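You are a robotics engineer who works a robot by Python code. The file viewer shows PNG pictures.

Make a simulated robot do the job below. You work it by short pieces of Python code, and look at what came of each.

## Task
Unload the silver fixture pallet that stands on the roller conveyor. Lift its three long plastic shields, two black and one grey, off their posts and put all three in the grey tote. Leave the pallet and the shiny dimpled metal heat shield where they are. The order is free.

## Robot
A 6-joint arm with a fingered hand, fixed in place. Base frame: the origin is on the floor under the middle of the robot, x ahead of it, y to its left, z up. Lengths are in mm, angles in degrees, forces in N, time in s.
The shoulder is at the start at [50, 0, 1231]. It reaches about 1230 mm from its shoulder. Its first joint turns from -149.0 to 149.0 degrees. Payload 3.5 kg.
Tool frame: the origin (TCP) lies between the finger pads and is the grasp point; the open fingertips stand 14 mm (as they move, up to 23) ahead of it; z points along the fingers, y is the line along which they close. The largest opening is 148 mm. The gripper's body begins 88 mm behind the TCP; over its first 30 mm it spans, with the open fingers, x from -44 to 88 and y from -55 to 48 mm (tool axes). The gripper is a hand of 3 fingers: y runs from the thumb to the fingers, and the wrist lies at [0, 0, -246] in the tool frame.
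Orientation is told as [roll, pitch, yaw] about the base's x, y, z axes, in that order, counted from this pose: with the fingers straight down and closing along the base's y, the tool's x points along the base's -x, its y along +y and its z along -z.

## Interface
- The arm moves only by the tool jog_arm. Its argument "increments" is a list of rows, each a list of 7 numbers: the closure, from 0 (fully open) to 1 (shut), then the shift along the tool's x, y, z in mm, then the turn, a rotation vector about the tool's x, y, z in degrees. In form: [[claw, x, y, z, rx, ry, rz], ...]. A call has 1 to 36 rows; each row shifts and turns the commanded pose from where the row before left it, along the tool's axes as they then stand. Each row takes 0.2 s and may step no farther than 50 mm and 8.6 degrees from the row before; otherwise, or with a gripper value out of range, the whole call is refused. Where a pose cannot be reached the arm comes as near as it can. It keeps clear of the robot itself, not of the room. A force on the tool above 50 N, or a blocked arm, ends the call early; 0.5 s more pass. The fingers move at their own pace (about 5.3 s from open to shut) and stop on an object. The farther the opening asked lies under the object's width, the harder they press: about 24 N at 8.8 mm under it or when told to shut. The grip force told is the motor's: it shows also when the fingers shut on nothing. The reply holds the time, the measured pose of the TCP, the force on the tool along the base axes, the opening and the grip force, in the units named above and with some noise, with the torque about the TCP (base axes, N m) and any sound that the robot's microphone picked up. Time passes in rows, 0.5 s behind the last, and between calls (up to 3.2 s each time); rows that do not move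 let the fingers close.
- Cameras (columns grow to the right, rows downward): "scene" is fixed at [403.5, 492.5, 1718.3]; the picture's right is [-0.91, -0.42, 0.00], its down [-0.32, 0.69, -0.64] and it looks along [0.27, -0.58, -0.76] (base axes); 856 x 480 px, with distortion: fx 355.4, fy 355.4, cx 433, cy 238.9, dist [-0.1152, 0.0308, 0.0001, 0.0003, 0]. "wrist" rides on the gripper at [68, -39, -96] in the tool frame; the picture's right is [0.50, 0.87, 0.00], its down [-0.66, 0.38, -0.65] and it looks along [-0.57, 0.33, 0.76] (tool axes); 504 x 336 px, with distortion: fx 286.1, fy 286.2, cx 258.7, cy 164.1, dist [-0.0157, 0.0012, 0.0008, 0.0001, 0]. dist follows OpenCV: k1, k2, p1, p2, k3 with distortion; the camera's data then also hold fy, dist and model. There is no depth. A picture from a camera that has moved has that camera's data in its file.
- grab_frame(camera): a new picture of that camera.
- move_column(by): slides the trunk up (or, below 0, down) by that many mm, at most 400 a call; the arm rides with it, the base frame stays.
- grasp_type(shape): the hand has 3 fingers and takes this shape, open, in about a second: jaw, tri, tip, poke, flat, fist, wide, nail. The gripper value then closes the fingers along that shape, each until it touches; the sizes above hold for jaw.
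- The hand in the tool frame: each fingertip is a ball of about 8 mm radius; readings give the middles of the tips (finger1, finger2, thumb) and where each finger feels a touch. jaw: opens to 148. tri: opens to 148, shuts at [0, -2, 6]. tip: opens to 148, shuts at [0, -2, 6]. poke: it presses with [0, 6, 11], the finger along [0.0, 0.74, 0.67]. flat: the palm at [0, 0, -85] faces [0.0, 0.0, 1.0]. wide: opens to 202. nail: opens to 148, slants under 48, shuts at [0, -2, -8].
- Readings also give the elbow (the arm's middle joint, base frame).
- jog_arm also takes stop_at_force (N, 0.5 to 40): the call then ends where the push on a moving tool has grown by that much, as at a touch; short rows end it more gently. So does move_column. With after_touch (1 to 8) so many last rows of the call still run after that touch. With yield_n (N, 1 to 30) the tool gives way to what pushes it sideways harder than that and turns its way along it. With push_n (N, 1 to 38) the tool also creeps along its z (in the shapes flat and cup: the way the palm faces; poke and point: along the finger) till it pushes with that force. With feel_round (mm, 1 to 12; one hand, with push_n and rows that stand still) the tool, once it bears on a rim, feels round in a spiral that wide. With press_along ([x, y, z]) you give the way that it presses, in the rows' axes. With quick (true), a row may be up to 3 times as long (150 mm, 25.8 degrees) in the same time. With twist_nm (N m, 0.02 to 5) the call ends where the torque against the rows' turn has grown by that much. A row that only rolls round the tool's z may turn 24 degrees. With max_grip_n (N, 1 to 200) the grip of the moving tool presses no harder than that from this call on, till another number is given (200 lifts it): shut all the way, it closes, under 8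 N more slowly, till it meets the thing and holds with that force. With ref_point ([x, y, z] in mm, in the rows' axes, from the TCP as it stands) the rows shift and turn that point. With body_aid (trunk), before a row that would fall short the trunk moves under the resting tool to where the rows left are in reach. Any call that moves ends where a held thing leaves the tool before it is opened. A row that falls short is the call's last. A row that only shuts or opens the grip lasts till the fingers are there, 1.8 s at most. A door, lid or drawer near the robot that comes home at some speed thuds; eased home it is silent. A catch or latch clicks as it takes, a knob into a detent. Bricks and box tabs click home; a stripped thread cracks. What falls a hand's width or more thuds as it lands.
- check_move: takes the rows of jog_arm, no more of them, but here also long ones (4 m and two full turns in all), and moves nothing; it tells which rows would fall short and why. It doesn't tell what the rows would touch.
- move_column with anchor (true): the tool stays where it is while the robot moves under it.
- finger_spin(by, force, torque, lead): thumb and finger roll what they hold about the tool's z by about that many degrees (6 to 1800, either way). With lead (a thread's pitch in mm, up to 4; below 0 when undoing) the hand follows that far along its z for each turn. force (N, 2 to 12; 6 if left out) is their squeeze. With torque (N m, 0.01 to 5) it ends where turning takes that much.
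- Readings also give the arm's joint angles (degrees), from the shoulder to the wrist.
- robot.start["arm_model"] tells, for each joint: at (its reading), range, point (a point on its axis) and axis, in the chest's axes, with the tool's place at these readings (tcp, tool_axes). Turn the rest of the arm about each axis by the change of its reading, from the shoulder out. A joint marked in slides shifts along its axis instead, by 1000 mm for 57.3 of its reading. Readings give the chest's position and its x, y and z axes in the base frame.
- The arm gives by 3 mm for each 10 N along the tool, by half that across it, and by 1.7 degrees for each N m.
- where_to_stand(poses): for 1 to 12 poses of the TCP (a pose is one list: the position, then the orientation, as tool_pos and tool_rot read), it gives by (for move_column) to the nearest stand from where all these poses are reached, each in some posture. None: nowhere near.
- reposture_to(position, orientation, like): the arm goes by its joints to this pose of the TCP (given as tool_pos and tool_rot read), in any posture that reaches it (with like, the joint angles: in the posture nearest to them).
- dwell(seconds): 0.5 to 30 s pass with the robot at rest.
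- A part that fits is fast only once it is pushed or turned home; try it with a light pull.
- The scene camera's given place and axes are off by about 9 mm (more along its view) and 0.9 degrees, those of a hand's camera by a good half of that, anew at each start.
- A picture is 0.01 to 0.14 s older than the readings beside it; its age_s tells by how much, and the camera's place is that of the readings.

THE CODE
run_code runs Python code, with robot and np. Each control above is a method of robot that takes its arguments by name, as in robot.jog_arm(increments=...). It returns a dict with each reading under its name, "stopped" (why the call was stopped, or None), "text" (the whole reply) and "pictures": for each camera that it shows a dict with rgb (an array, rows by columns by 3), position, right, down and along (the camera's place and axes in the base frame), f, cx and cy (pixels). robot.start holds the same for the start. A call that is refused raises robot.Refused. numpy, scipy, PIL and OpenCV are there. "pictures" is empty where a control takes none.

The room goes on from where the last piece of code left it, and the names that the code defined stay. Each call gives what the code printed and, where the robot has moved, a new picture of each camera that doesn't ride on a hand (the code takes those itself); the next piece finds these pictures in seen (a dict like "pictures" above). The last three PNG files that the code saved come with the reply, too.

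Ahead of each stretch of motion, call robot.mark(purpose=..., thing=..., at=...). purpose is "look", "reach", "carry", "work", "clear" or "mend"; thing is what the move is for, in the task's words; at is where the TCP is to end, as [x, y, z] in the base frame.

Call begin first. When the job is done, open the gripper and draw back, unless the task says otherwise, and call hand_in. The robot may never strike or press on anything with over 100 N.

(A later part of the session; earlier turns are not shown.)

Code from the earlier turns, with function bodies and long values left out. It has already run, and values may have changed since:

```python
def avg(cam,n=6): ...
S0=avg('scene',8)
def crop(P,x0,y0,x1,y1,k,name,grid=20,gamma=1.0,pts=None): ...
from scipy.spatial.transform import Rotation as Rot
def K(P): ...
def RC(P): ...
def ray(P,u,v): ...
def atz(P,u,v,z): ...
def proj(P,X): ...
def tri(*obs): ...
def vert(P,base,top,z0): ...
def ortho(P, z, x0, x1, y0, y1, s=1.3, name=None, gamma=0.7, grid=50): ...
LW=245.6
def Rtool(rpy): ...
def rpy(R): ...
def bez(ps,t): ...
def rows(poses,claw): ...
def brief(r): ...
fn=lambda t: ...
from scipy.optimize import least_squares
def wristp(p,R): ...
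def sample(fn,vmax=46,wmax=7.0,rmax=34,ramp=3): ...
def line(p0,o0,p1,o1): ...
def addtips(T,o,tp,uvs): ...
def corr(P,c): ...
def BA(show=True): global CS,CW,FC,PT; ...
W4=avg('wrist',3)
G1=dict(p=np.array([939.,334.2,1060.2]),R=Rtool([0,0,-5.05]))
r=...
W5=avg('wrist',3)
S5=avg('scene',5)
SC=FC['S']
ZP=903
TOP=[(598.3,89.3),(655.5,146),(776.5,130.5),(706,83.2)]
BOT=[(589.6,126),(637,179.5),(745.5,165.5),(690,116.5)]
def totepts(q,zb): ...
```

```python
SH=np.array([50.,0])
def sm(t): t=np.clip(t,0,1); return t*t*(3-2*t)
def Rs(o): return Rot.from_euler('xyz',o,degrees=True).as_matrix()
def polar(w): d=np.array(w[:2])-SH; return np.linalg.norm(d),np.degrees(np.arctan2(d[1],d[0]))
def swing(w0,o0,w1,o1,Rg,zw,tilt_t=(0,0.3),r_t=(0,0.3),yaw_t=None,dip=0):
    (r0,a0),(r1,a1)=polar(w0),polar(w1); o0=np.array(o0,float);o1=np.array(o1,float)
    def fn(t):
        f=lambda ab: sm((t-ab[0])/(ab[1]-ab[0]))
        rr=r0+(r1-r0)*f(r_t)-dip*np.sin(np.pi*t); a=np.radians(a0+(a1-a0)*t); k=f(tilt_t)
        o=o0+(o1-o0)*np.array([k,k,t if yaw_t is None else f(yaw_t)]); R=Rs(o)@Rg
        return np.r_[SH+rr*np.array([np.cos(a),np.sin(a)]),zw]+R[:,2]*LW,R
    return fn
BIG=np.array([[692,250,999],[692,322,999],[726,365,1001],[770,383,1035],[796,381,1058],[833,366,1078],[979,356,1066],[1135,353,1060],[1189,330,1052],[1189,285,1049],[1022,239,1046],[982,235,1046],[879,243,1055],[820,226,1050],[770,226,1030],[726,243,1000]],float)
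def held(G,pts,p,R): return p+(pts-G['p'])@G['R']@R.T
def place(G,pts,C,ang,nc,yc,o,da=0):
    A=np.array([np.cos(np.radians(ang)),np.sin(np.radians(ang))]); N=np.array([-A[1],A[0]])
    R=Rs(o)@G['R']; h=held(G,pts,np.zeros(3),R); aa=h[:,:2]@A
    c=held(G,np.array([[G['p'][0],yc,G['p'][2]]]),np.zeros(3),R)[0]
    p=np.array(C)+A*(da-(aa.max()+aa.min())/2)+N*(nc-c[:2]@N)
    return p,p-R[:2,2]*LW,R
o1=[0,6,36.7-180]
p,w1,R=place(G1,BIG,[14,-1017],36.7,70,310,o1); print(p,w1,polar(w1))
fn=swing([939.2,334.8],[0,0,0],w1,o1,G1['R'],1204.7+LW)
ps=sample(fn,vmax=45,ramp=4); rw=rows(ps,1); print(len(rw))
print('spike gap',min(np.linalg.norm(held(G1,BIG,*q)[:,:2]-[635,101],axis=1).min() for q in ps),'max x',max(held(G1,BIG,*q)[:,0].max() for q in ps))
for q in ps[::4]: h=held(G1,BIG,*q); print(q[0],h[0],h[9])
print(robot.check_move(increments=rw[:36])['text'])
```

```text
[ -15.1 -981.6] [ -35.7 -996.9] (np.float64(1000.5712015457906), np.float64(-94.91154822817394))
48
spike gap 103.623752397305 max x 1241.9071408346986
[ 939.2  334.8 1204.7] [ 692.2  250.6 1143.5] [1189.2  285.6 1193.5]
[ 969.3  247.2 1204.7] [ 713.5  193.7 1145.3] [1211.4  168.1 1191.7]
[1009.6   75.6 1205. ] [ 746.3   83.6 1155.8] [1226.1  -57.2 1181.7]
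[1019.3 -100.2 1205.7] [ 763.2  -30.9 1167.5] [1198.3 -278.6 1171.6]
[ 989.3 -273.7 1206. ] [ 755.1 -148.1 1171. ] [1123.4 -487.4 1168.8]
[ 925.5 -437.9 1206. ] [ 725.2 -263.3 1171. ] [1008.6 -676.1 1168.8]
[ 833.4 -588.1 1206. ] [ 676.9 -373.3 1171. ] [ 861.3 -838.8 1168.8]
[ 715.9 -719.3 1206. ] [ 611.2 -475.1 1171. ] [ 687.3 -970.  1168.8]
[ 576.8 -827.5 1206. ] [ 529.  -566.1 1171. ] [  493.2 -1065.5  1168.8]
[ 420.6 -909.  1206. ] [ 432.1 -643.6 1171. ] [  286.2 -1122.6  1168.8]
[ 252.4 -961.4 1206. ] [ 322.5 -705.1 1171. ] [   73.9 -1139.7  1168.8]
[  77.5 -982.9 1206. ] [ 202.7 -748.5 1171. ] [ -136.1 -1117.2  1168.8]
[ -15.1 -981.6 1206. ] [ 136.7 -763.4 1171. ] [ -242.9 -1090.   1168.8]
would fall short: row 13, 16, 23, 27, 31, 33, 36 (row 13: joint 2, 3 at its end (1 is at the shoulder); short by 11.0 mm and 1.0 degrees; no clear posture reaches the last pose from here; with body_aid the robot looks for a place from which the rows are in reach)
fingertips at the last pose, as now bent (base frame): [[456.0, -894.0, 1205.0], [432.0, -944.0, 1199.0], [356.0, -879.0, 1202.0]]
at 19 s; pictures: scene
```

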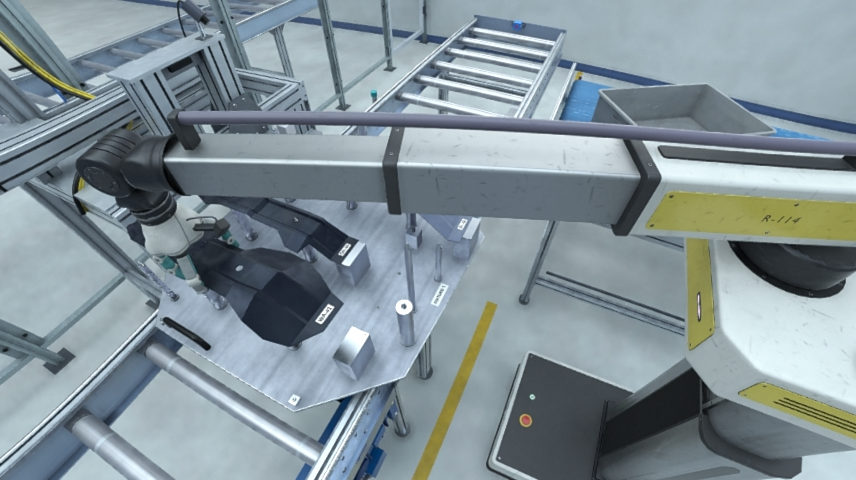

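```python
o1=[7,6,36.7-180]
p,w1,R=place(G1,BIG,[14,-1017],36.7,70,310,o1); print(p,w1,polar(w1))
ZW=1204.7+LW
fn=swing([939.2,334.8],[0,0,0],w1,o1,G1['R'],ZW,tilt_t=(0,0.4),r_t=(0,0.4))
def sub(fn,a,b): return lambda t: fn(a+(b-a)*t)
def first36(fn,**k):
    t1=1.0
    while True:
        ps=sample(sub(fn,0,t1),**k)
        if len(ps)<=37: return ps,t1
        t1-=max(0.01,0.018*(len(ps)-38))
ps,t1=first36(fn,vmax=48.5,ramp=3); rw=rows(ps,1); print(t1,ps[-1][0],rpy(ps[-1][1]))
print('spike gap',min(np.linalg.norm(held(G1,BIG,*q)[:,:2]-[635,101],axis=1).min() for q in ps),'min z',[round(held(G1,BIG,*q)[:,2].min()) for q in ps[::3]])
c=robot.check_move(increments=rw)['text']; print(c)
if c.startswith('every'):
    robot.mark(purpose='carry',thing='wide black plastic shield',at=[float(p[0]),float(p[1]),950])
    r=robot.jog_arm(increments=rw); brief(r)
    W6=avg('wrist',5); S6=avg('scene',5); r6=r
    crop(W6,0,0,504,336,3,'w.png',gamma=0.7)
    crop(S6,500,20,720,180,6,'b.png',grid=10,gamma=0.8,pts=proj(SC,held(G1,BIG,np.array(r['tool_pos']),Rtool(r['tool_rot']))))
    crop(S0,540,50,640,140,10,'a.png',grid=10,gamma=0.8)
```

```text
[ -15.6 -981.7] [ -53.9 -973. ] (np.float64(978.4964396133391), np.float64(-96.09760661567852))
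0.826 [ 328.7 -940.3 1207.9] [   6.4    6.6 -123.4]
spike gap 100.26210076971746 min z [1144, 1144, 1147, 1151, 1155, 1159, 1160, 1160, 1160, 1160, 1160, 1160, 1160]
would fall short: row 16 (row 16: the arm is stretched; short by 24.0 mm and 2.0 degrees; another posture of the arm reaches the last pose; with body_aid the robot looks for a place from which the rows are in reach)
fingertips at the last pose, as now bent (base frame): [[366.0, -931.0, 1211.0], [336.0, -977.0, 1204.0], [270.0, -901.0, 1195.0]]
at 19 s; pictures: scene
```

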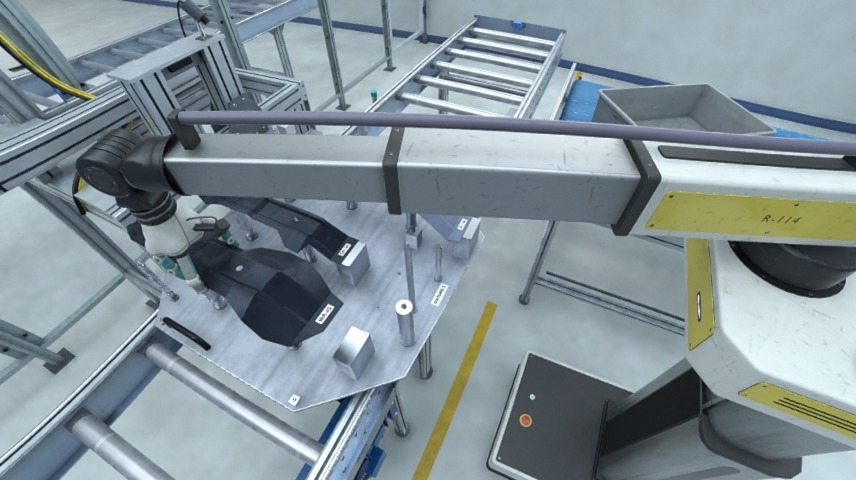

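```python
for tilt_t,r_t,vm in [((0,0.4),(0.6,1),48.5),((0,0.4),(0.8,1),48.5),((0,0.5),(0.5,1),48.5),((0,0.4),(0,0.4),45),((0,1),(0,1),48.5)]:
    fn=swing([939.2,334.8],[0,0,0],w1,o1,G1['R'],ZW,tilt_t=tilt_t,r_t=r_t)
    ps,t1=first36(fn,vmax=vm,ramp=3); rw=rows(ps,1); print(tilt_t,r_t,round(t1,3),ps[-1][0],rpy(ps[-1][1]))
    print('  spike gap',min(np.linalg.norm(held(G1,BIG,*q)[:,:2]-[635,101],axis=1).min() for q in ps))
    print('  ',robot.check_move(increments=rw)['text'])
```

```text
(0, 0.4) (0.6, 1) 0.844 [ 292.1 -940.9 1207.9] [   6.4    6.6 -126. ]
  spike gap 94.33360034448037
   would fall short: row 16 (row 16: the arm is stretched; short by 24.0 mm and 2.0 degrees; another posture of the arm reaches the last pose; with body_aid the robot looks for a place from which the rows are in reach)
fingertips at the last pose, as now bent (base frame): [[330.0, -934.0, 1211.0], [297.0, -979.0, 1205.0], [236.0, -900.0, 1196.0]]
(0, 0.4) (0.8, 1) 0.844 [ 288.9 -926.  1207.9] [   6.4    6.6 -126. ]
  spike gap 94.32784927639926
   would fall short: row 16 (row 16: the arm is stretched; short by 24.0 mm and 2.0 degrees; another posture of the arm reaches the last pose; with body_aid the robot looks for a place from which the rows are in reach)
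fingertips at the last pose, as now bent (base frame): [[327.0, -918.0, 1211.0], [294.0, -963.0, 1204.0], [232.0, -885.0, 1195.0]]
(0, 0.5) (0.5, 1) 0.844 [ 292.7 -943.8 1207.9] [   6.4    6.6 -126. ]
  spike gap 95.24460967863243
   would fall short: row 16 (row 16: the arm is stretched; short by 24.0 mm and 2.0 degrees; another posture of the arm reaches the last pose; with body_aid the robot looks for a place from which the rows are in reach)
fingertips at the last pose, as now bent (base frame): [[330.0, -936.0, 1211.0], [297.0, -981.0, 1204.0], [236.0, -902.0, 1196.0]]
(0, 0.4) (0, 0.4) 0.774 [ 426.3 -904.7 1207.9] [   6.4    6.6 -116. ]
  spike gap 99.82824023359105
   would fall short: row 16 (row 16: the arm is stretched; short by 22.0 mm and 2.0 degrees; another posture of the arm reaches the last pose; with body_aid the robot looks for a place from which the rows are in reach)
fingertips at the last pose, as now bent (base frame): [[462.0, -890.0, 1211.0], [438.0, -940.0, 1204.0], [363.0, -874.0, 1195.0]]
(0, 1) (0, 1) 0.836 [ 306.3 -944.5 1207.4] [   6.     6.1 -124.8]
  spike gap 97.66102722983737
   would fall short: row 16 (row 16: the arm is stretched; short by 24.0 mm and 2.0 degrees; another posture of the arm reaches the last pose; with body_aid the robot looks for a place from which the rows are in reach)
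fingertips at the last pose, as now bent (base frame): [[344.0, -936.0, 1209.0], [312.0, -982.0, 1203.0], [249.0, -905.0, 1195.0]]
at 19 s; pictures: scene
```

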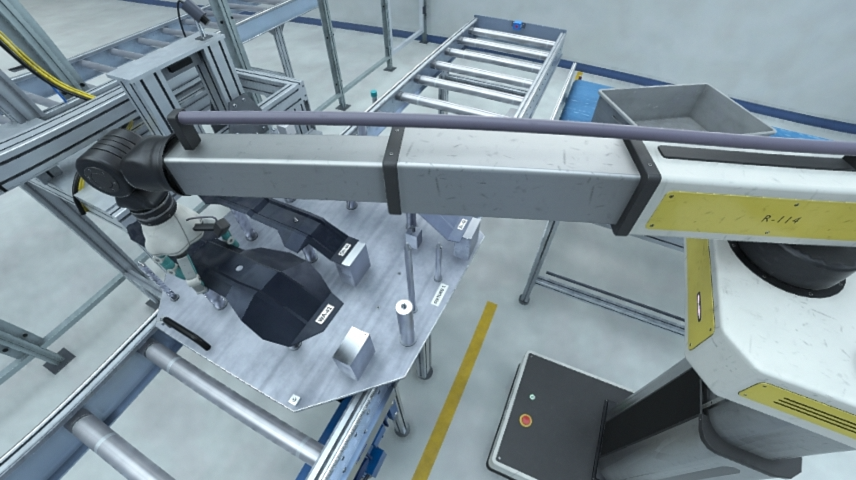

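```python
fn=swing([939.2,334.8],[0,0,0],w1,o1,G1['R'],ZW,tilt_t=(0,0.5),r_t=(0.3,1))
for vm in (48.5,40,30,20):
    ps,t1=first36(fn,vmax=vm,ramp=3); rw=rows(ps,1)
    print(vm,robot.check_move(increments=rw)['text'].split('\n')[0], [round(polar(wristp(*q))[1],1) for q in ps])
ps,t1=first36(fn,vmax=48.5,ramp=3); rw=rows(ps,1)
print(robot.check_move(increments=[[1,0,0,0,0,0,0]]*4+rw[:32])['text'])
```

```text
48.5 would fall short: row 16 (row 16: the arm is stretched; short by 24.0 mm and 2.0 degrees; another posture of the arm reaches the last pose; with body_aid the robot looks for a place from which the rows are in reach) [np.float64(20.6), np.float64(20.0), np.float64(18.5), np.float64(15.9), np.float64(12.9), np.float64(9.9), np.float64(6.9), np.float64(3.8), np.float64(0.7), np.float64(-2.4), np.float64(-5.5), np.float64(-8.6), np.float64(-11.8), np.float64(-14.9), np.float64(-18.0), np.float64(-21.1), np.float64(-24.2), np.float64(-27.2), np.float64(-30.2), np.float64(-33.2), np.float64(-36.2), np.float64(-39.1), np.float64(-42.0), np.float64(-44.9), np.float64(-47.8), np.float64(-50.7), np.float64(-53.6), np.float64(-56.5), np.float64(-59.3), np.float64(-62.2), np.float64(-65.0), np.float64(-67.9), np.float64(-70.7), np.float64(-73.6), np.float64(-76.0), np.float64(-77.6), np.float64(-78.1)]
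40 would fall short: row 16 (row 16: the arm is stretched; short by 10.0 mm and 1.0 degrees; another posture of the arm reaches the last pose; with body_aid the robot looks for a place from which the rows are in reach) [np.float64(20.6), np.float64(20.2), np.float64(18.9), np.float64(16.8), np.float64(14.3), np.float64(11.8), np.float64(9.4), np.float64(6.9), np.float64(4.3), np.float64(1.8), np.float64(-0.7), np.float64(-3.3), np.float64(-5.9), np.float64(-8.4), np.float64(-11.0), np.float64(-13.6), np.float64(-16.1), np.float64(-18.7), np.float64(-21.2), np.float64(-23.8), np.float64(-26.3), np.float64(-28.8), np.float64(-31.3), np.float64(-33.7), np.float64(-36.1), np.float64(-38.5), np.float64(-40.9), np.float64(-43.3), np.float64(-45.7), np.float64(-48.1), np.float64(-50.4), np.float64(-52.8), np.float64(-55.2), np.float64(-57.5), np.float64(-59.6), np.float64(-60.8), np.float64(-61.3)]
30 every row is in reach [np.float64(20.6), np.float64(20.3), np.float64(19.3), np.float64(17.8), np.float64(16.0), np.float64(14.2), np.float64(12.4), np.float64(10.6), np.float64(8.8), np.float64(7.0), np.float64(5.1), np.float64(3.3), np.float64(1.4), np.float64(-0.4), np.float64(-2.3), np.float64(-4.2), np.float64(-6.0), np.float64(-7.9), np.float64(-9.8), np.float64(-11.7), np.float64(-13.5), np.float64(-15.4), np.float64(-17.3), np.float64(-19.2), np.float64(-21.0), np.float64(-22.9), np.float64(-24.7), np.float64(-26.6), np.float64(-28.4), np.float64(-30.2), np.float64(-31.7), np.float64(-32.7), np.float64(-33.1)]
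20 every row is in reach [np.float64(20.6), np.float64(20.9), np.float64(21.4), np.float64(22.4), np.float64(23.5), np.float64(24.6), np.float64(25.7), np.float64(26.8), np.float64(28.0), np.float64(29.1), np.float64(30.2), np.float64(31.3), np.float64(32.4), np.float64(33.4), np.float64(34.0), np.float64(34.2)]
would fall short: row 16, 26 (row 16: the arm is stretched; short by 24.0 mm and 2.0 degrees; another posture of the arm reaches the last pose; with body_aid the robot looks for a place from which the rows are in reach)
fingertips at the last pose, as now bent (base frame): [[444.0, -892.0, 1211.0], [419.0, -941.0, 1204.0], [346.0, -873.0, 1196.0]]
at 19 s; pictures: scene
```

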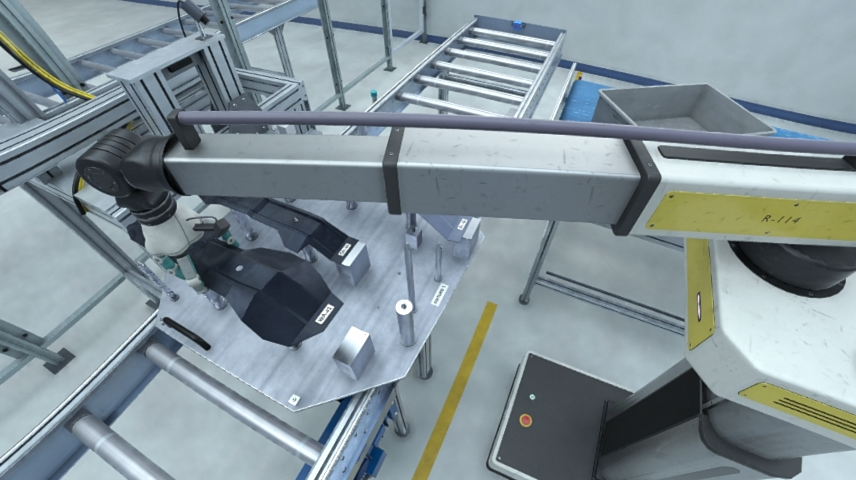

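```python
def first36(fn,**k):
    ps=sample(fn,**k)
    if len(ps)<=37: return ps,1.0
    t1=min(1,38/len(ps))
    while True:
        ps=sample(sub(fn,0,t1),**k)
        if len(ps)<=37: return ps,t1
        t1-=0.01
ps,t1=first36(fn,vmax=48.5,ramp=3); rw=rows(ps,1); print(t1,ps[-1][0],rpy(ps[-1][1]))
robot.mark(purpose='carry',thing='wide black plastic shield',at=[float(p[0]),float(p[1]),950])
r=robot.jog_arm(increments=rw); brief(r)
W6=avg('wrist',5); S6=avg('scene',5); r6=r
crop(W6,0,0,504,336,3,'w.png',gamma=0.7)
crop(S6,500,0,720,160,6,'b.png',grid=10,gamma=0.8,pts=proj(SC,held(G1,BIG,np.array(r['tool_pos']),Rtool(r['tool_rot']))))
crop(S0,540,50,640,140,10,'a.png',grid=10,gamma=0.8)
```

```text
0.8436363636363636 [ 294.  -946.5 1207.9] [   6.4    6.6 -125.9]
{'stopped': None, 'time_s': 23.2, 'tool_pos': [913.8, -387.9, 1207.5], 'tool_rot': [5.5, 5.9, -62.6], 'wrist_force': [0.2, -1.0, -3.7], 'ft_torque': [-0.01, -0.09, -0.01], 'opening': 82.9, 'gripper_force': 17.9, 'shape': 'wide', 'fingertips': [[31.1, 25.6, 4.1], [-27.1, 27.5, 3.8], [0.1, -70.3, 5.2]], 'touch': [[46.1, 26.9, -19.7], [-38.9, 27.2, -9.5], [-0.2, -65.2, -8.0]], 'joint angles': [26.3, 0.0, 14.7, 14.7, 8.0, -91.5, -53.2], 'out of reach, approached as far as the arm can': 'row 17 (row 17: the arm is stretched; short by 12.0 mm and 1.0 degrees)', "joints allow a turn about the tool's z of": [220.0, -120.0], 'trunk travel left (down, up)': [-965.0, 5.0], 'chest position': [1.1, -1.1, 1451.2]}
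at 23 s; pictures: scene, w.png, b.png, a.png
```

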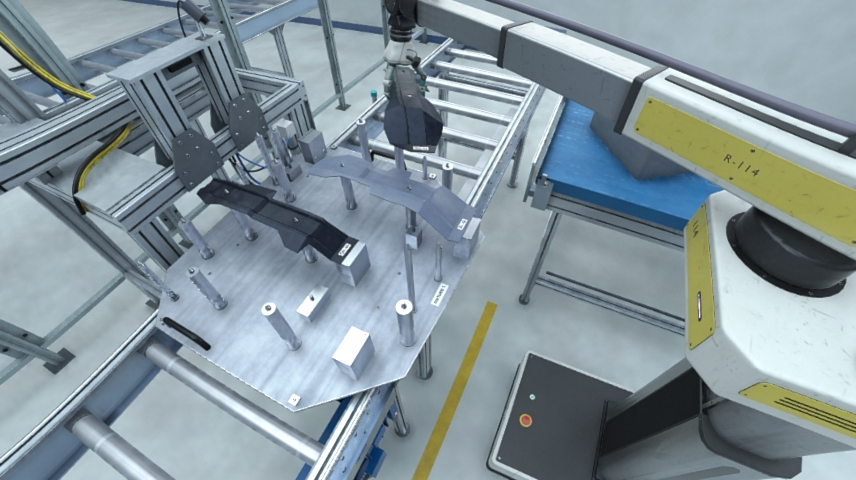

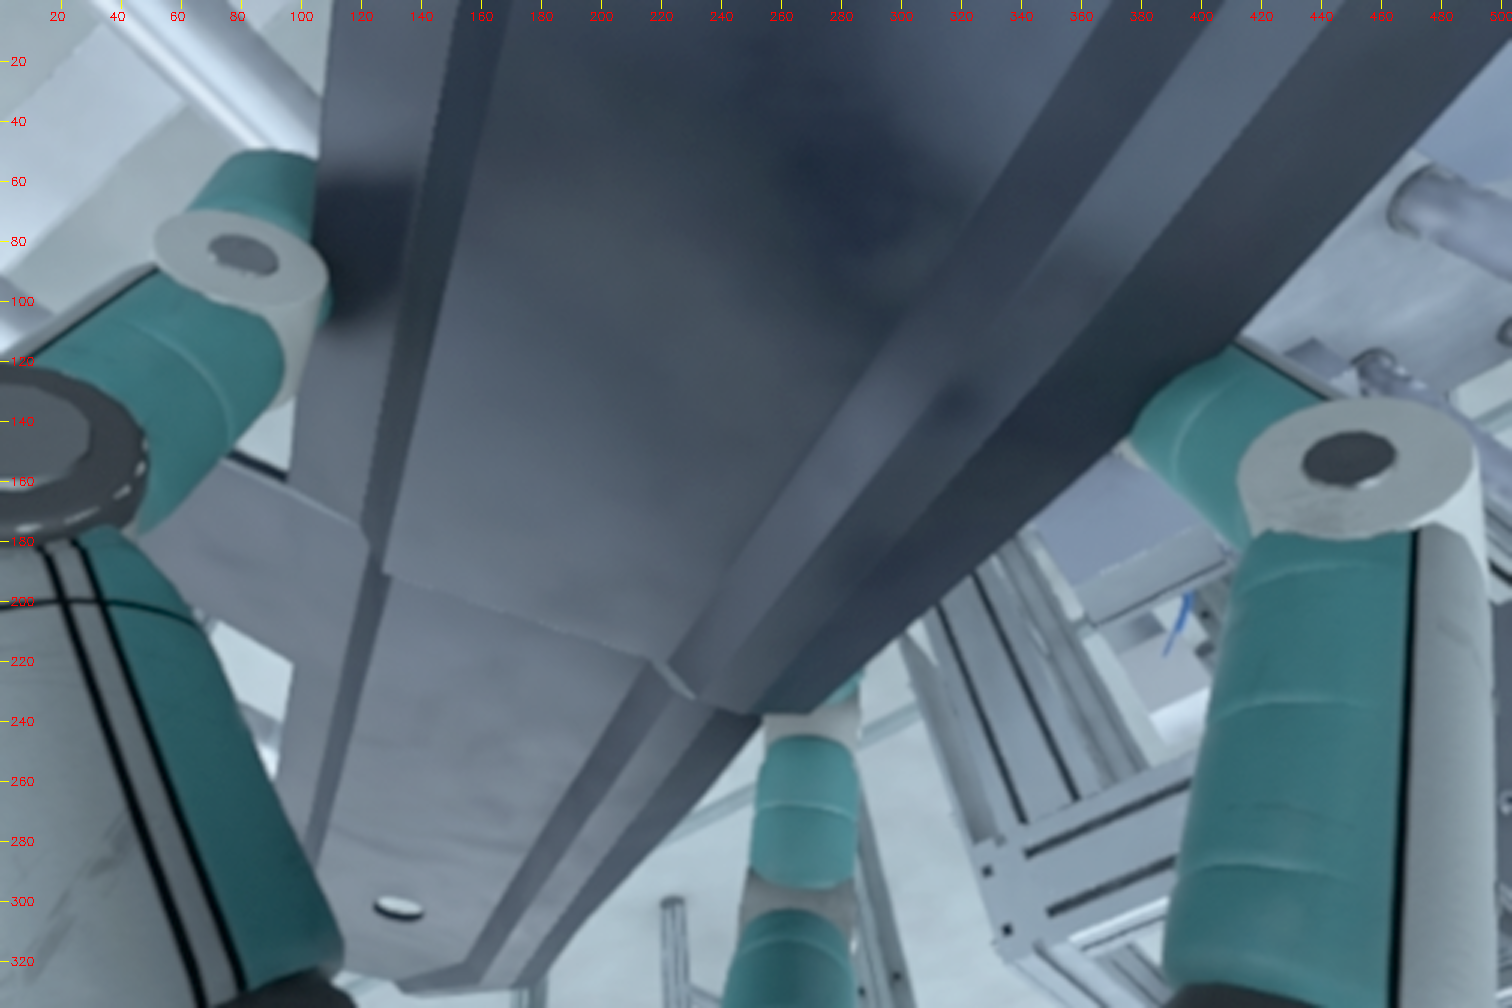

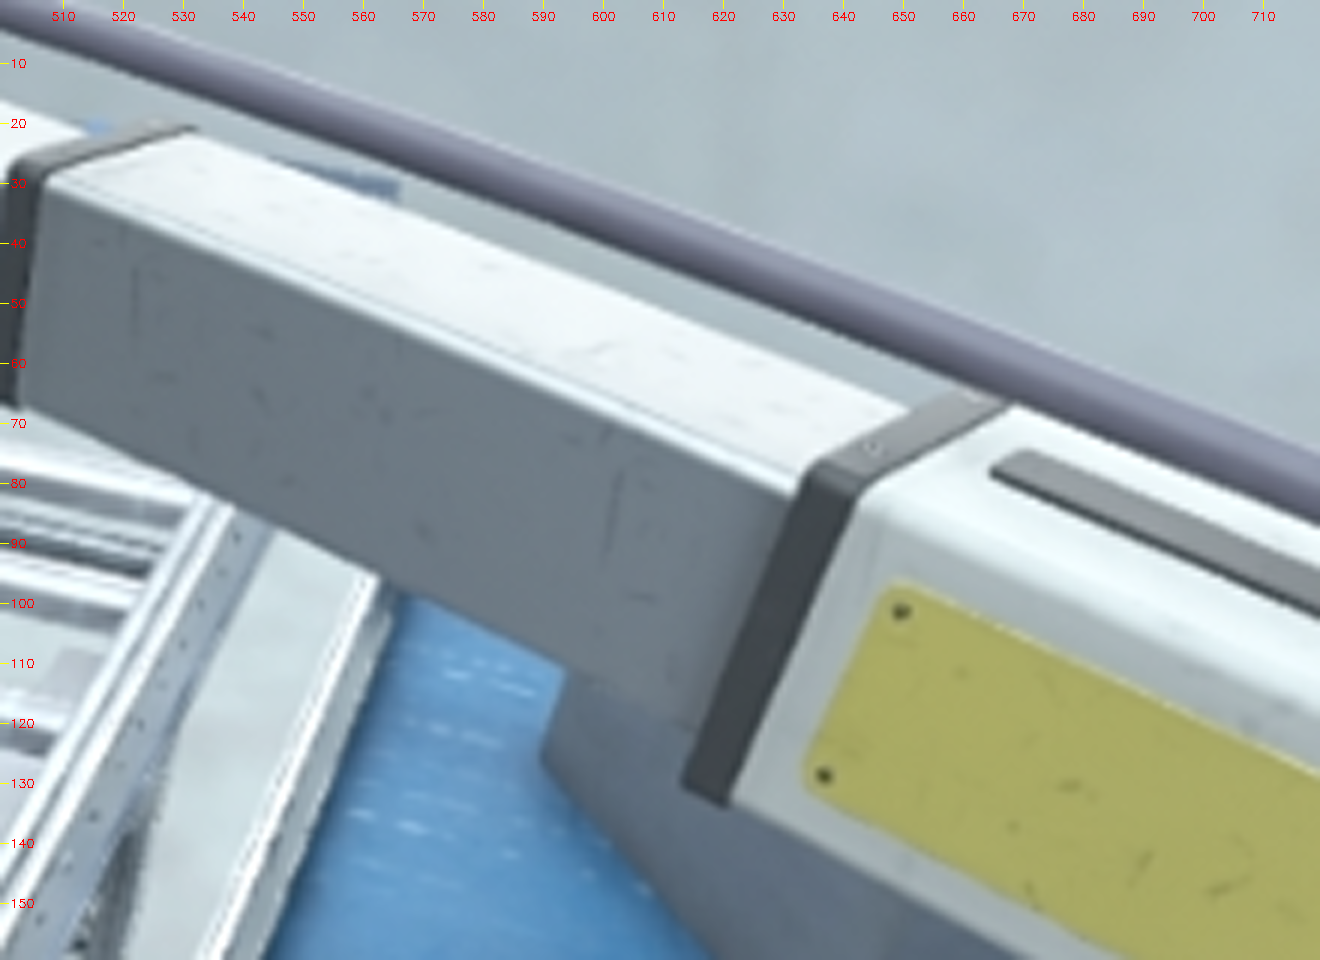

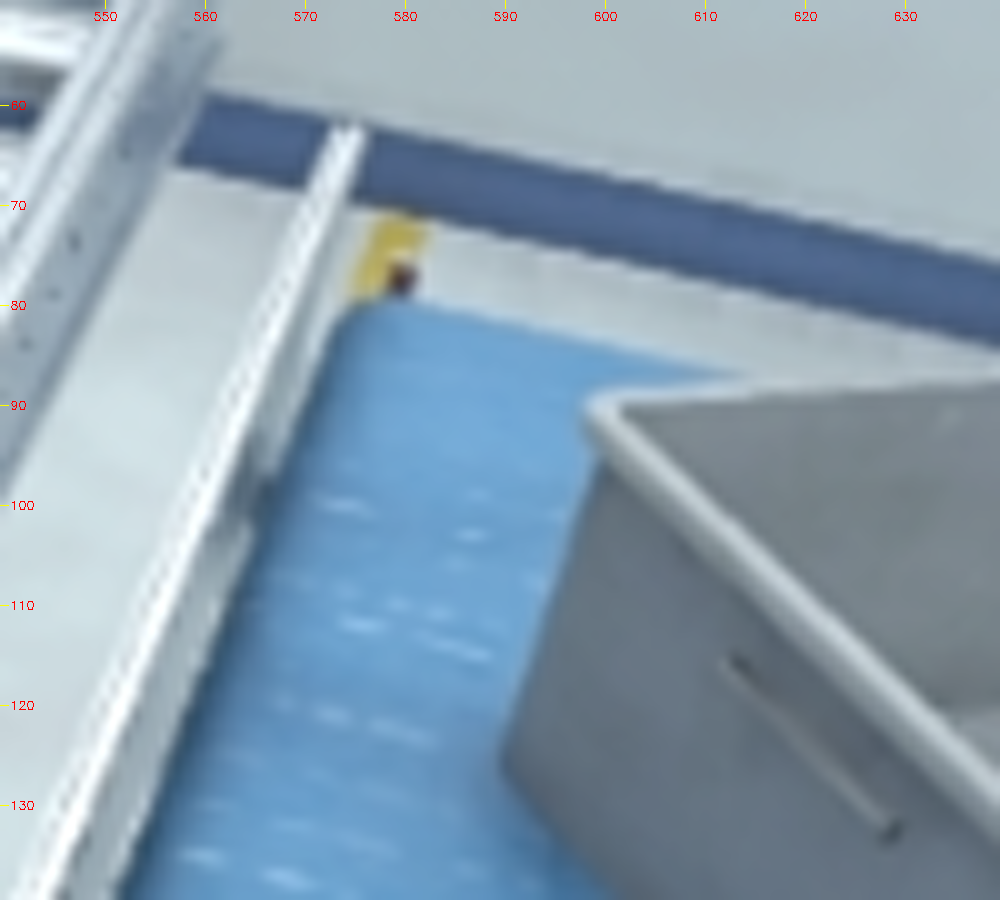

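```python
def pose(r): return np.array(r['tool_pos'],float),Rtool(r['tool_rot'])
def sho(G,R): return Rot.from_matrix(R@G['R'].T).as_euler('xyz',degrees=True)
p0,Rn=pose(r); w0=wristp(p0,Rn); o0=sho(G1,Rn); print(w0,o0)
fn=swing(w0,o0,w1,o1,G1['R'],w0[2],tilt_t=(0,0.5),r_t=(0,1))
ps=sample(fn,vmax=37,ramp=2.5); rw=rows(ps,1); print(len(rw))
c=robot.check_move(increments=rw[:36])['text']; print(c)
if c.startswith('every') and len(rw)<=36:
    r=robot.jog_arm(increments=rw); brief(r)
    W7=avg('wrist',5); S7=avg('scene',5); r7=r
    crop(W7,0,0,504,336,3,'w.png',gamma=0.7,pts=proj(corr(W7,CW),totepts([16.6,-1008.2,36.7,550.4,377.5,160.3,534.9,356.8],900)))
    crop(S7,560,0,800,190,6,'b.png',grid=10,gamma=0.8,pts=proj(SC,held(G1,BIG,*pose(r))))
    crop(S6,350,40,480,190,7,'a.png',grid=10,gamma=0.8,pts=proj(SC,held(G1,BIG,*pose(r6))))
```

```text
[ 904.5 -421.  1450.7] [  6.    5.4 -57.6]
34
would fall short: row 14, 28 (row 14: the arm is stretched; short by 13.0 mm and 1.0 degrees; another posture of the arm reaches the last pose; with body_aid the robot looks for a place from which the rows are in reach)
fingertips at the last pose, as now bent (base frame): [[20.0, -986.0, 1209.0], [-28.0, -1018.0, 1203.0], [-54.0, -921.0, 1194.0]]
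at 23 s; pictures: scene
```

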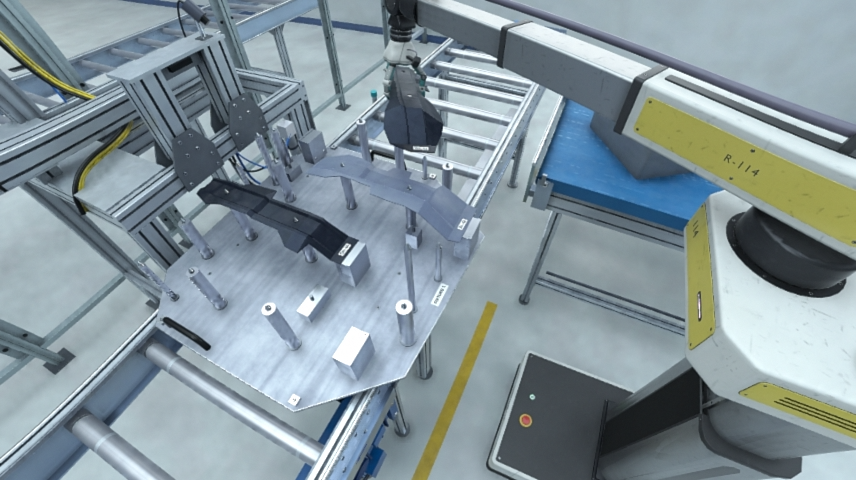

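```python
import re
def flags(rw):
    t=robot.check_move(increments=rw)['text'].split('\n')[0]
    return 'ok' if t.startswith('every') else t[18:t.index('degrees')]
def adddz(ps,dz0,dz1):
    n=len(ps)-1
    return [ps[0]]+[(p+[0,0,dz0+(dz1-dz0)*i/n],R) for i,(p,R) in enumerate(ps) if i>0]
for dz in (-3,-2,-1,-0.5,0,0.5,1,2,3):
    print(dz,flags(rows(adddz(ps,dz,dz),1)))
for vm in (35,39,42,45,48): print(vm,flags(rows(sample(fn,vmax=vm,ramp=2.5),1)[:36]))
for s_ in (-20,20):
    print('start',s_,flags([[1,*map(float,Rn.T@[0,0,s_]),0,0,0]]))
```

```text
-3 row 28 (row 28: the arm is stretched; short by 25.0 mm and 2.0 
-2 row 33 (row 33: the arm is stretched; short by 13.0 mm and 1.0 
-1 ok
-0.5 row 16, 28 (row 16: the arm is stretched; short by 12.0 mm and 1.0 
0 row 14, 28 (row 14: the arm is stretched; short by 13.0 mm and 1.0 
0.5 row 14, 28 (row 14: the arm is stretched; short by 39.0 mm and 3.0 
1 row 2, 28 (row 2: the arm is stretched; short by 12.0 mm and 1.0 
2 row 1, 33 (row 1: the arm is stretched; short by 6.0 mm and 0.0 
3 row 1, 33 (row 1: the arm is stretched; short by 7.0 mm and 0.0 
35 row 16, 28 (row 16: the arm is stretched; short by 23.0 mm and 2.0 
39 row 16, 20 (row 16: the arm is stretched; short by 19.0 mm and 1.0 
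42 row 16, 20 (row 16: the arm is stretched; short by 20.0 mm and 1.0 
45 row 16, 20 (row 16: the arm is stretched; short by 21.0 mm and 2.0 
48 row 16, 20 (row 16: the arm is stretched; short by 12.0 mm and 1.0 
start -20 row 1 (row 1: the arm is stretched; short by 19.0 mm and 0.0 
start 20 row 1 (row 1: the arm is stretched; short by 21.0 mm and 0.0
at 23 s; pictures: scene
```

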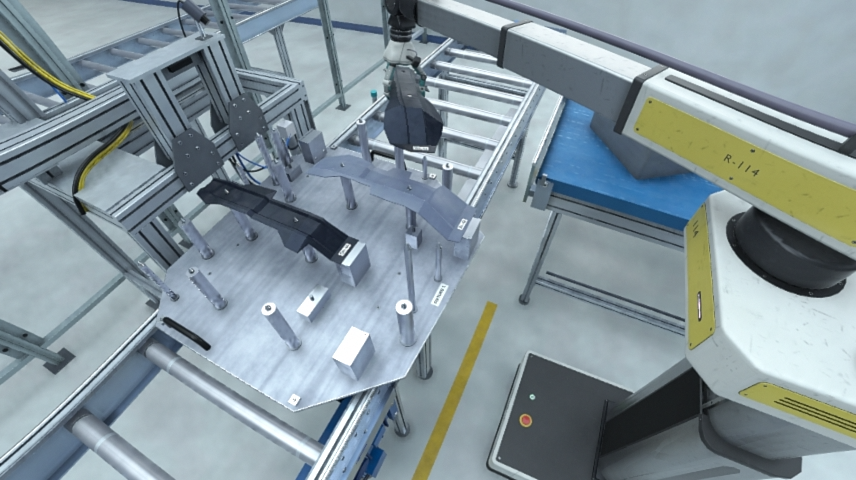

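```python
def zerr(ps,i):
    # commanded height above the reachable level at pose i (probed with check_move only)
    (p,R),(q,Q)=ps[0],ps[i]; out=[]
    for s_ in (20.0,20.25,20.5,20.75):
        rw=rows([(p,R),(q+[0,0,s_],Q)],0)
        t=robot.check_move(increments=rw)['text']; out.append(float(re.search(r'short by ([\d.]+) mm',t).group(1))-s_)
    return float(np.mean(out))
print(zerr(ps,0),zerr(ps,10),zerr(ps,20),zerr(ps,-1))
for d0 in (-1.6,-1.3,-1,-0.7):
    print(d0,[flags(rows(adddz(ps,d0,d1),1))[:8] for d1 in (-2.5,-2,-1.5,-1,-0.5,0)])
```

```text
1.125 284.625 627.625 1023.625
-1.6 ['row 28 (', 'row 33 (', 'row 33 (', 'ok', 'ok', 'ok']
-1.3 ['row 28 (', 'row 33 (', 'ok', 'ok', 'ok', 'ok']
-1 ['row 28 (', 'row 33 (', 'row 33 (', 'ok', 'ok', 'row 16, ']
-0.7 ['row 28 (', 'row 33 (', 'row 33 (', 'ok', 'row 16, ', 'row 16, ']
at 23 s; pictures: scene
```

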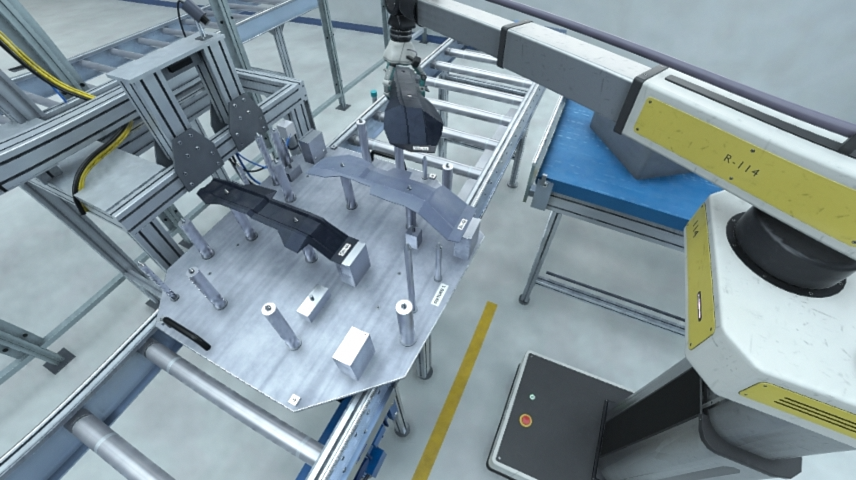

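```python
def zerr(ps,i):
    out=[]
    for s_ in (20.0,20.25,20.5,20.75):
        rw=rows(ps[:i+1]+[(ps[i][0]+[0,0,s_],ps[i][1])],0)
        if i>0: rw=rows(ps[:i+1][::-1][::2][::-1] if i%2==0 else [ps[0]]+ps[1:i+1][::2],0)+rw[-1:]
        t=robot.check_move(increments=rw)['text']
        m=re.search(r'\(row (\d+):.*?short by ([\d.]+) mm',t)
        if m and int(m.group(1))==len(rw): out.append(float(m.group(2))-s_)
    return float(np.mean(out)) if out else None
def trim(ps,claw=0,verbose=True):
    e0=zerr(ps,0) or 0
    best=None
    for d0 in (-e0,-e0-0.3,-e0+0.3):
        g=np.arange(-3,3.01,0.5); ok=[d1 for d1 in g if flags(rows(adddz(ps,d0,d0+d1),claw))=='ok']
        if ok and (best is None or len(ok)>best[0]): best=(len(ok),d0,d0+ok[len(ok)//2])
        if best and best[0]>=4: break
    if verbose: print('trim',round(e0,2),best)
    return None if best is None else adddz(ps,best[1],best[2])
pt=trim(ps,1)
if pt:
    r=robot.jog_arm(increments=rows(pt,1)); brief(r)
    W7=avg('wrist',5); S7=avg('scene',5); r7=r
    crop(W7,0,0,504,336,3,'w.png',gamma=0.7,pts=proj(corr(W7,CW),totepts([16.6,-1008.2,36.7,550.4,377.5,160.3,534.9,356.8],900)))
    crop(S7,560,0,800,190,6,'b.png',grid=10,gamma=0.8,pts=proj(SC,held(G1,BIG,*pose(r))))
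    crop(S6,350,40,480,190,7,'a.png',grid=10,gamma=0.8,pts=proj(SC,held(G1,BIG,*pose(r6))))
```

```text
trim 1.12 (3, -1.125, np.float64(-0.625))
{'stopped': None, 'time_s': 24.7, 'tool_pos': [850.8, -508.1, 1207.7], 'tool_rot': [5.7, 6.0, -72.6], 'wrist_force': [-0.3, 0.6, -3.3], 'ft_torque': [-0.04, -0.06, -0.01], 'opening': 82.9, 'gripper_force': 18.1, 'shape': 'wide', 'fingertips': [[31.1, 25.6, 4.1], [-27.1, 27.5, 3.8], [0.1, -70.3, 5.2]], 'touch': [[46.1, 26.9, -20.5], [-39.8, 26.3, -9.5], [0.6, -65.1, -7.7]], 'joint angles': [34.5, 0.0, 14.7, 14.7, 8.2, -91.2, -51.5], 'out of reach, approached as far as the arm can': 'row 5 (row 5: the arm is stretched; short by 13.0 mm and 1.0 degrees)', "joints allow a turn about the tool's z of": [220.0, -120.0], 'trunk travel left (down, up)': [-965.0, 5.0], 'chest position': [0.7, 0.7, 1452.2]}
at 25 s; pictures: scene, w.png, b.png, a.png
```

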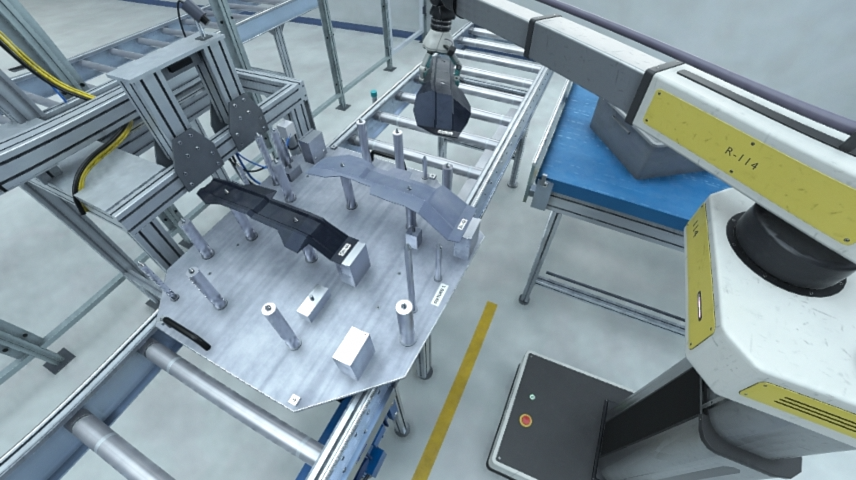

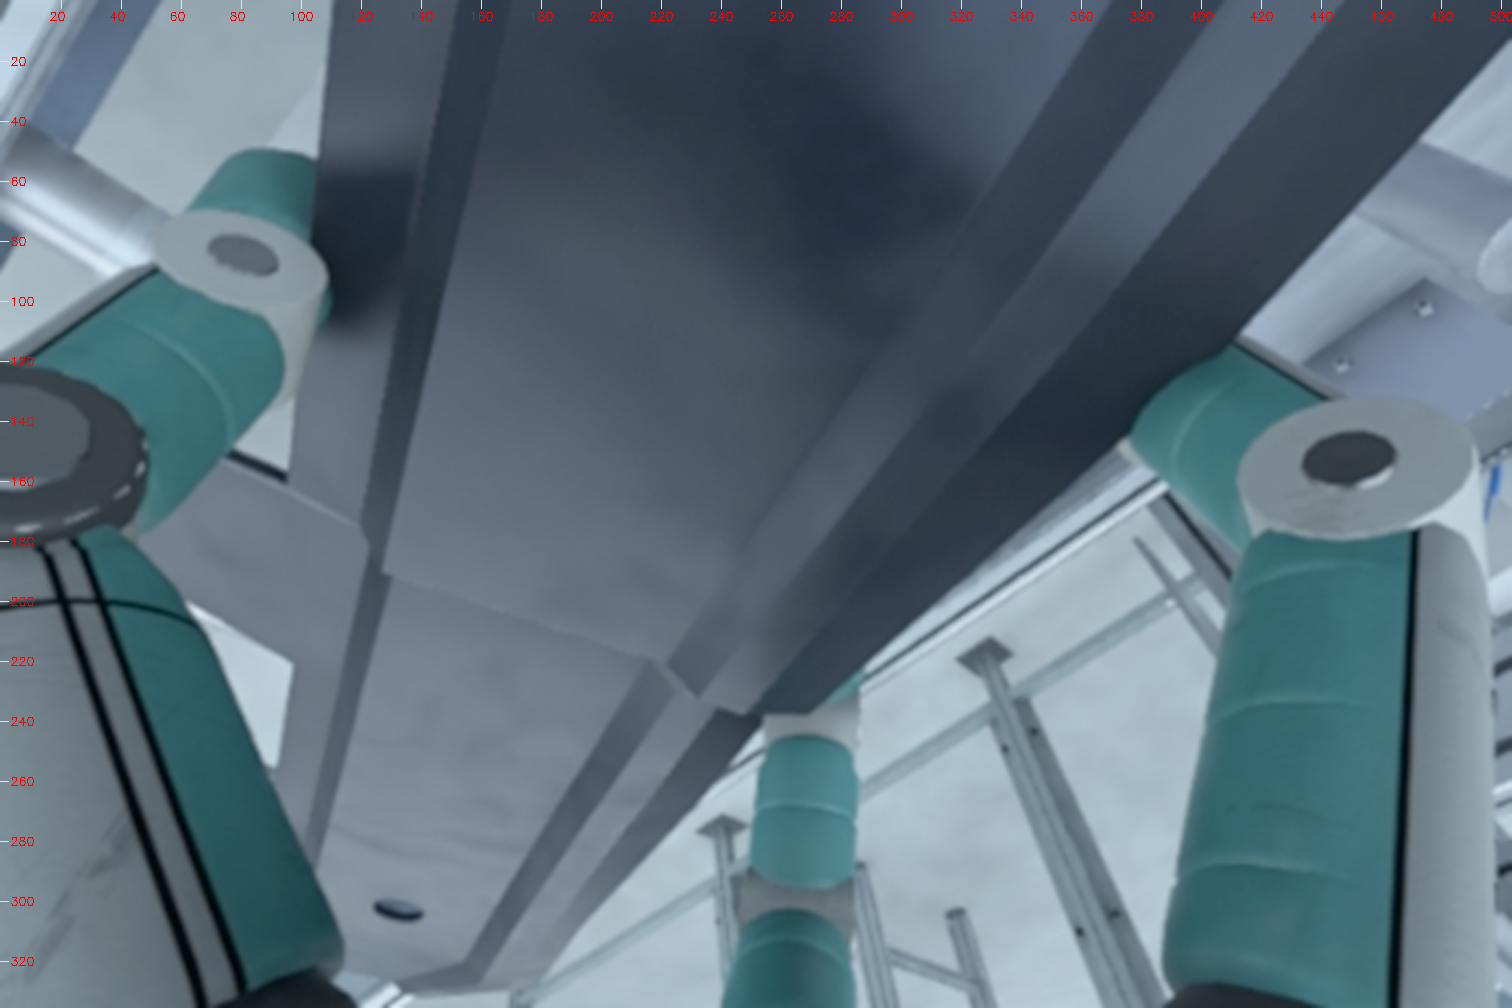

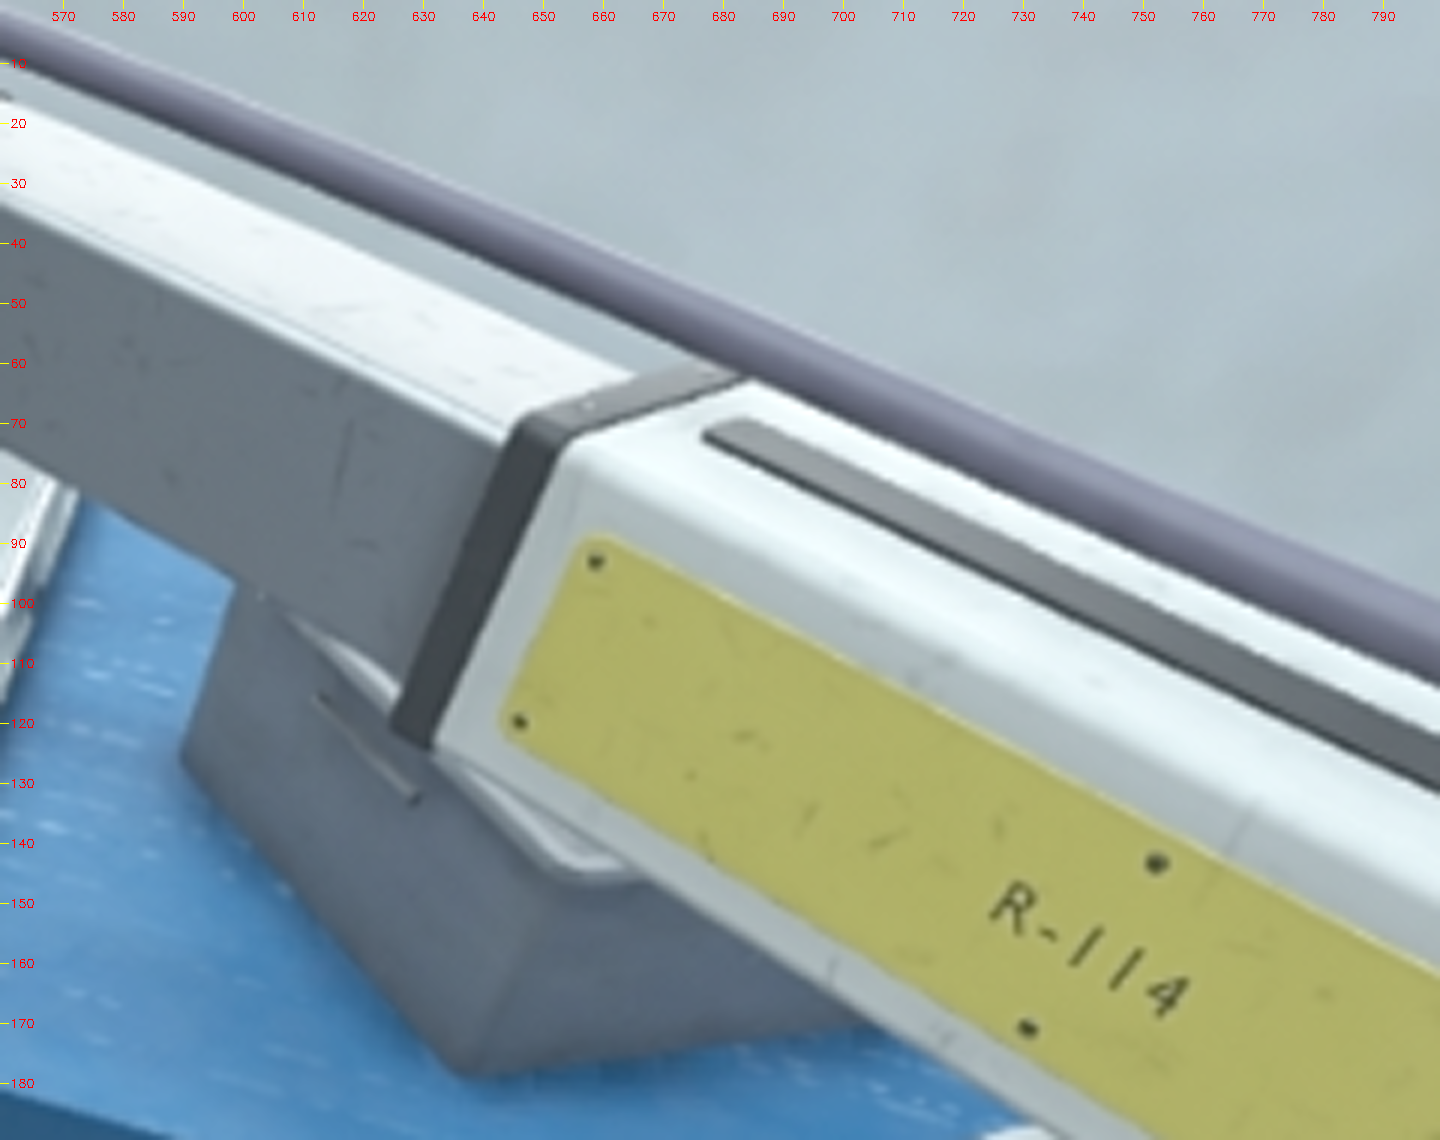

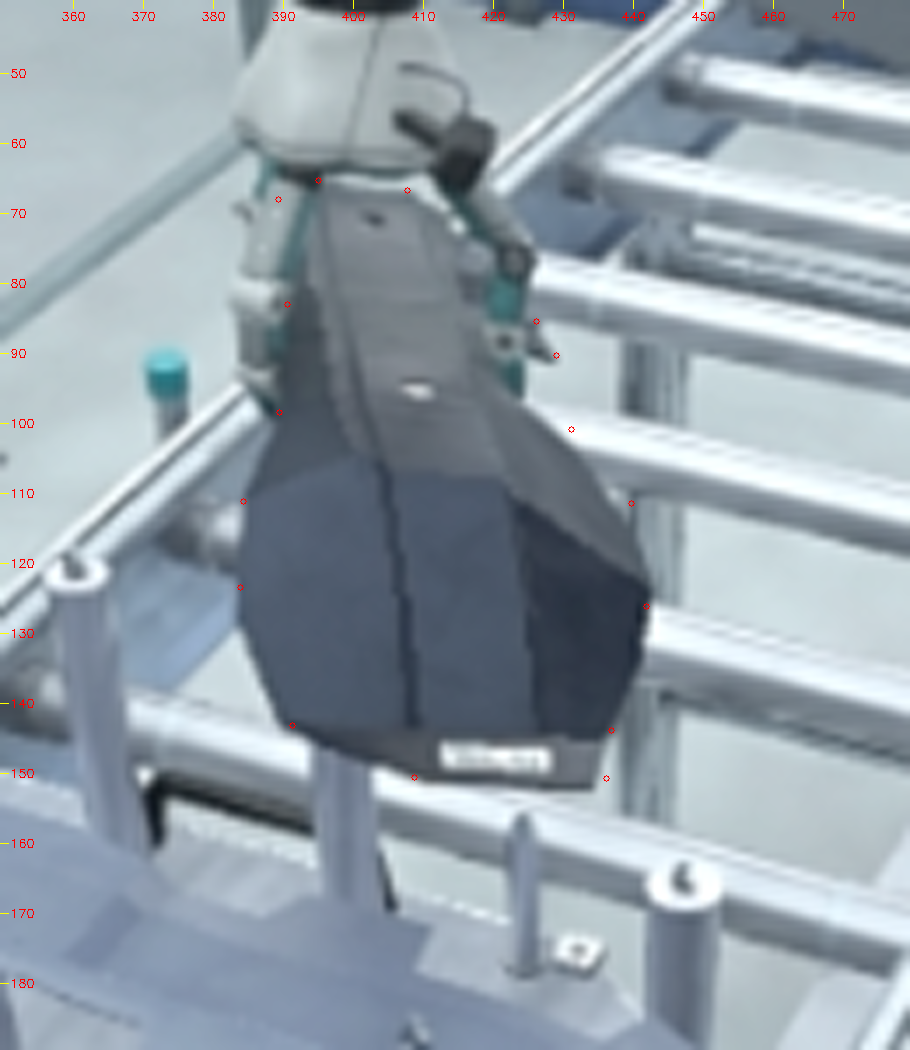

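```python
AM=robot.start['arm_model']
def fk(q):
    M=np.eye(4)
    for i in range(7):
        ax=np.array(AM['axis'][i],float); d=q[i]-AM['at'][i]; T=np.eye(4)
        if not ax.any(): continue
        if AM['slides'][i]: T[:3,3]=ax*d*1000/57.3
        else:
            Rr=Rot.from_rotvec(ax/np.linalg.norm(ax)*d,degrees=True).as_matrix(); pt=np.array(AM['point'][i]); T[:3,:3]=Rr; T[:3,3]=pt-Rr@pt
        M=M@T
    return M[:3,:3]@AM['tcp']+M[:3,3], M[:3,:3]@np.array(AM['tool_axes']).T
def ik(w,R,q0):
    rr,a=polar(w); e=2.15+(rr-514.9)/2*57.3/1000
    f=lambda x:Rot.from_matrix(fk([-a,0,e,e,*x])[1].T@R).as_rotvec()
    return [float(v) for v in [-a,0,e,e,*least_squares(f,q0[4:]).x]]
p0,Rn=pose(r); print('zerr now',zerr([(p0,Rn)],0))
p,w1,R=place(G1,BIG,[14,-1017],36.7,70,310,o1)
q0=r['joint angles']; q1=ik(w1,R,q0); P1=np.r_[p,ZW+R[2,2]*LW]; print(q1,P1,rpy(R))
for t in np.linspace(0,1,6):
    a,b=fk(np.array(q0)*(1-t)+np.array(q1)*t); a=a+[0,0,ZW]; print(a,held(G1,BIG,a,b)[:,2].min().round())
r=robot.reposture_to(position=P1.tolist(),orientation=rpy(R).tolist(),like=q1); brief(r)
W7=avg('wrist',5); S7=avg('scene',5); r7=r
crop(W7,0,0,504,336,3,'w.png',gamma=0.7,pts=proj(corr(W7,CW),totepts([16.6,-1008.2,36.7,550.4,377.5,160.3,534.9,356.8],900)))
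crop(S7,560,0,800,190,6,'b.png',grid=10,gamma=0.8,pts=proj(SC,held(G1,BIG,*pose(r))))
```

```text
zerr now -0.125
[96.09760661567852, 0.0, 15.432037994922167, 15.432037994922167, 9.152526026042251, -88.90882083639676, -37.468132043592945] [ -15.6 -981.7 1207.9] [   6.4    6.6 -148.3]
[ 850.9 -508.1 1207.2] 1158.0
[ 729.5 -671.9 1207.3] 1158.0
[ 574.9 -807.1 1207.4] 1158.0
[ 393.6 -906.9 1207.5] 1159.0
[ 193.8 -966.3 1207.6] 1159.0
[ -15.6 -981.8 1207.8] 1160.0
{'stopped': None, 'time_s': 28.8, 'tool_pos': [-16.1, -982.0, 1209.0], 'tool_rot': [6.5, 6.5, -148.3], 'wrist_force': [-0.9, -0.9, -2.9], 'ft_torque': [-0.11, 0.04, -0.03], 'opening': 82.9, 'gripper_force': 18.0, 'shape': 'wide', 'fingertips': [[31.1, 25.6, 4.1], [-26.4, 26.3, 4.2], [0.2, -70.8, 4.7]], 'touch': [[46.5, 25.8, -20.0], [-39.2, 26.2, -9.2], [-0.1, -65.2, -8.5]], 'joint angles': [96.1, 0.0, 15.4, 15.4, 9.3, -88.8, -37.6], 'trunk travel left (down, up)': [-965.0, 5.0], 'chest position': [-0.6, 0.1, 1451.3]}
at 29 s; pictures: scene, w.png, b.png
```

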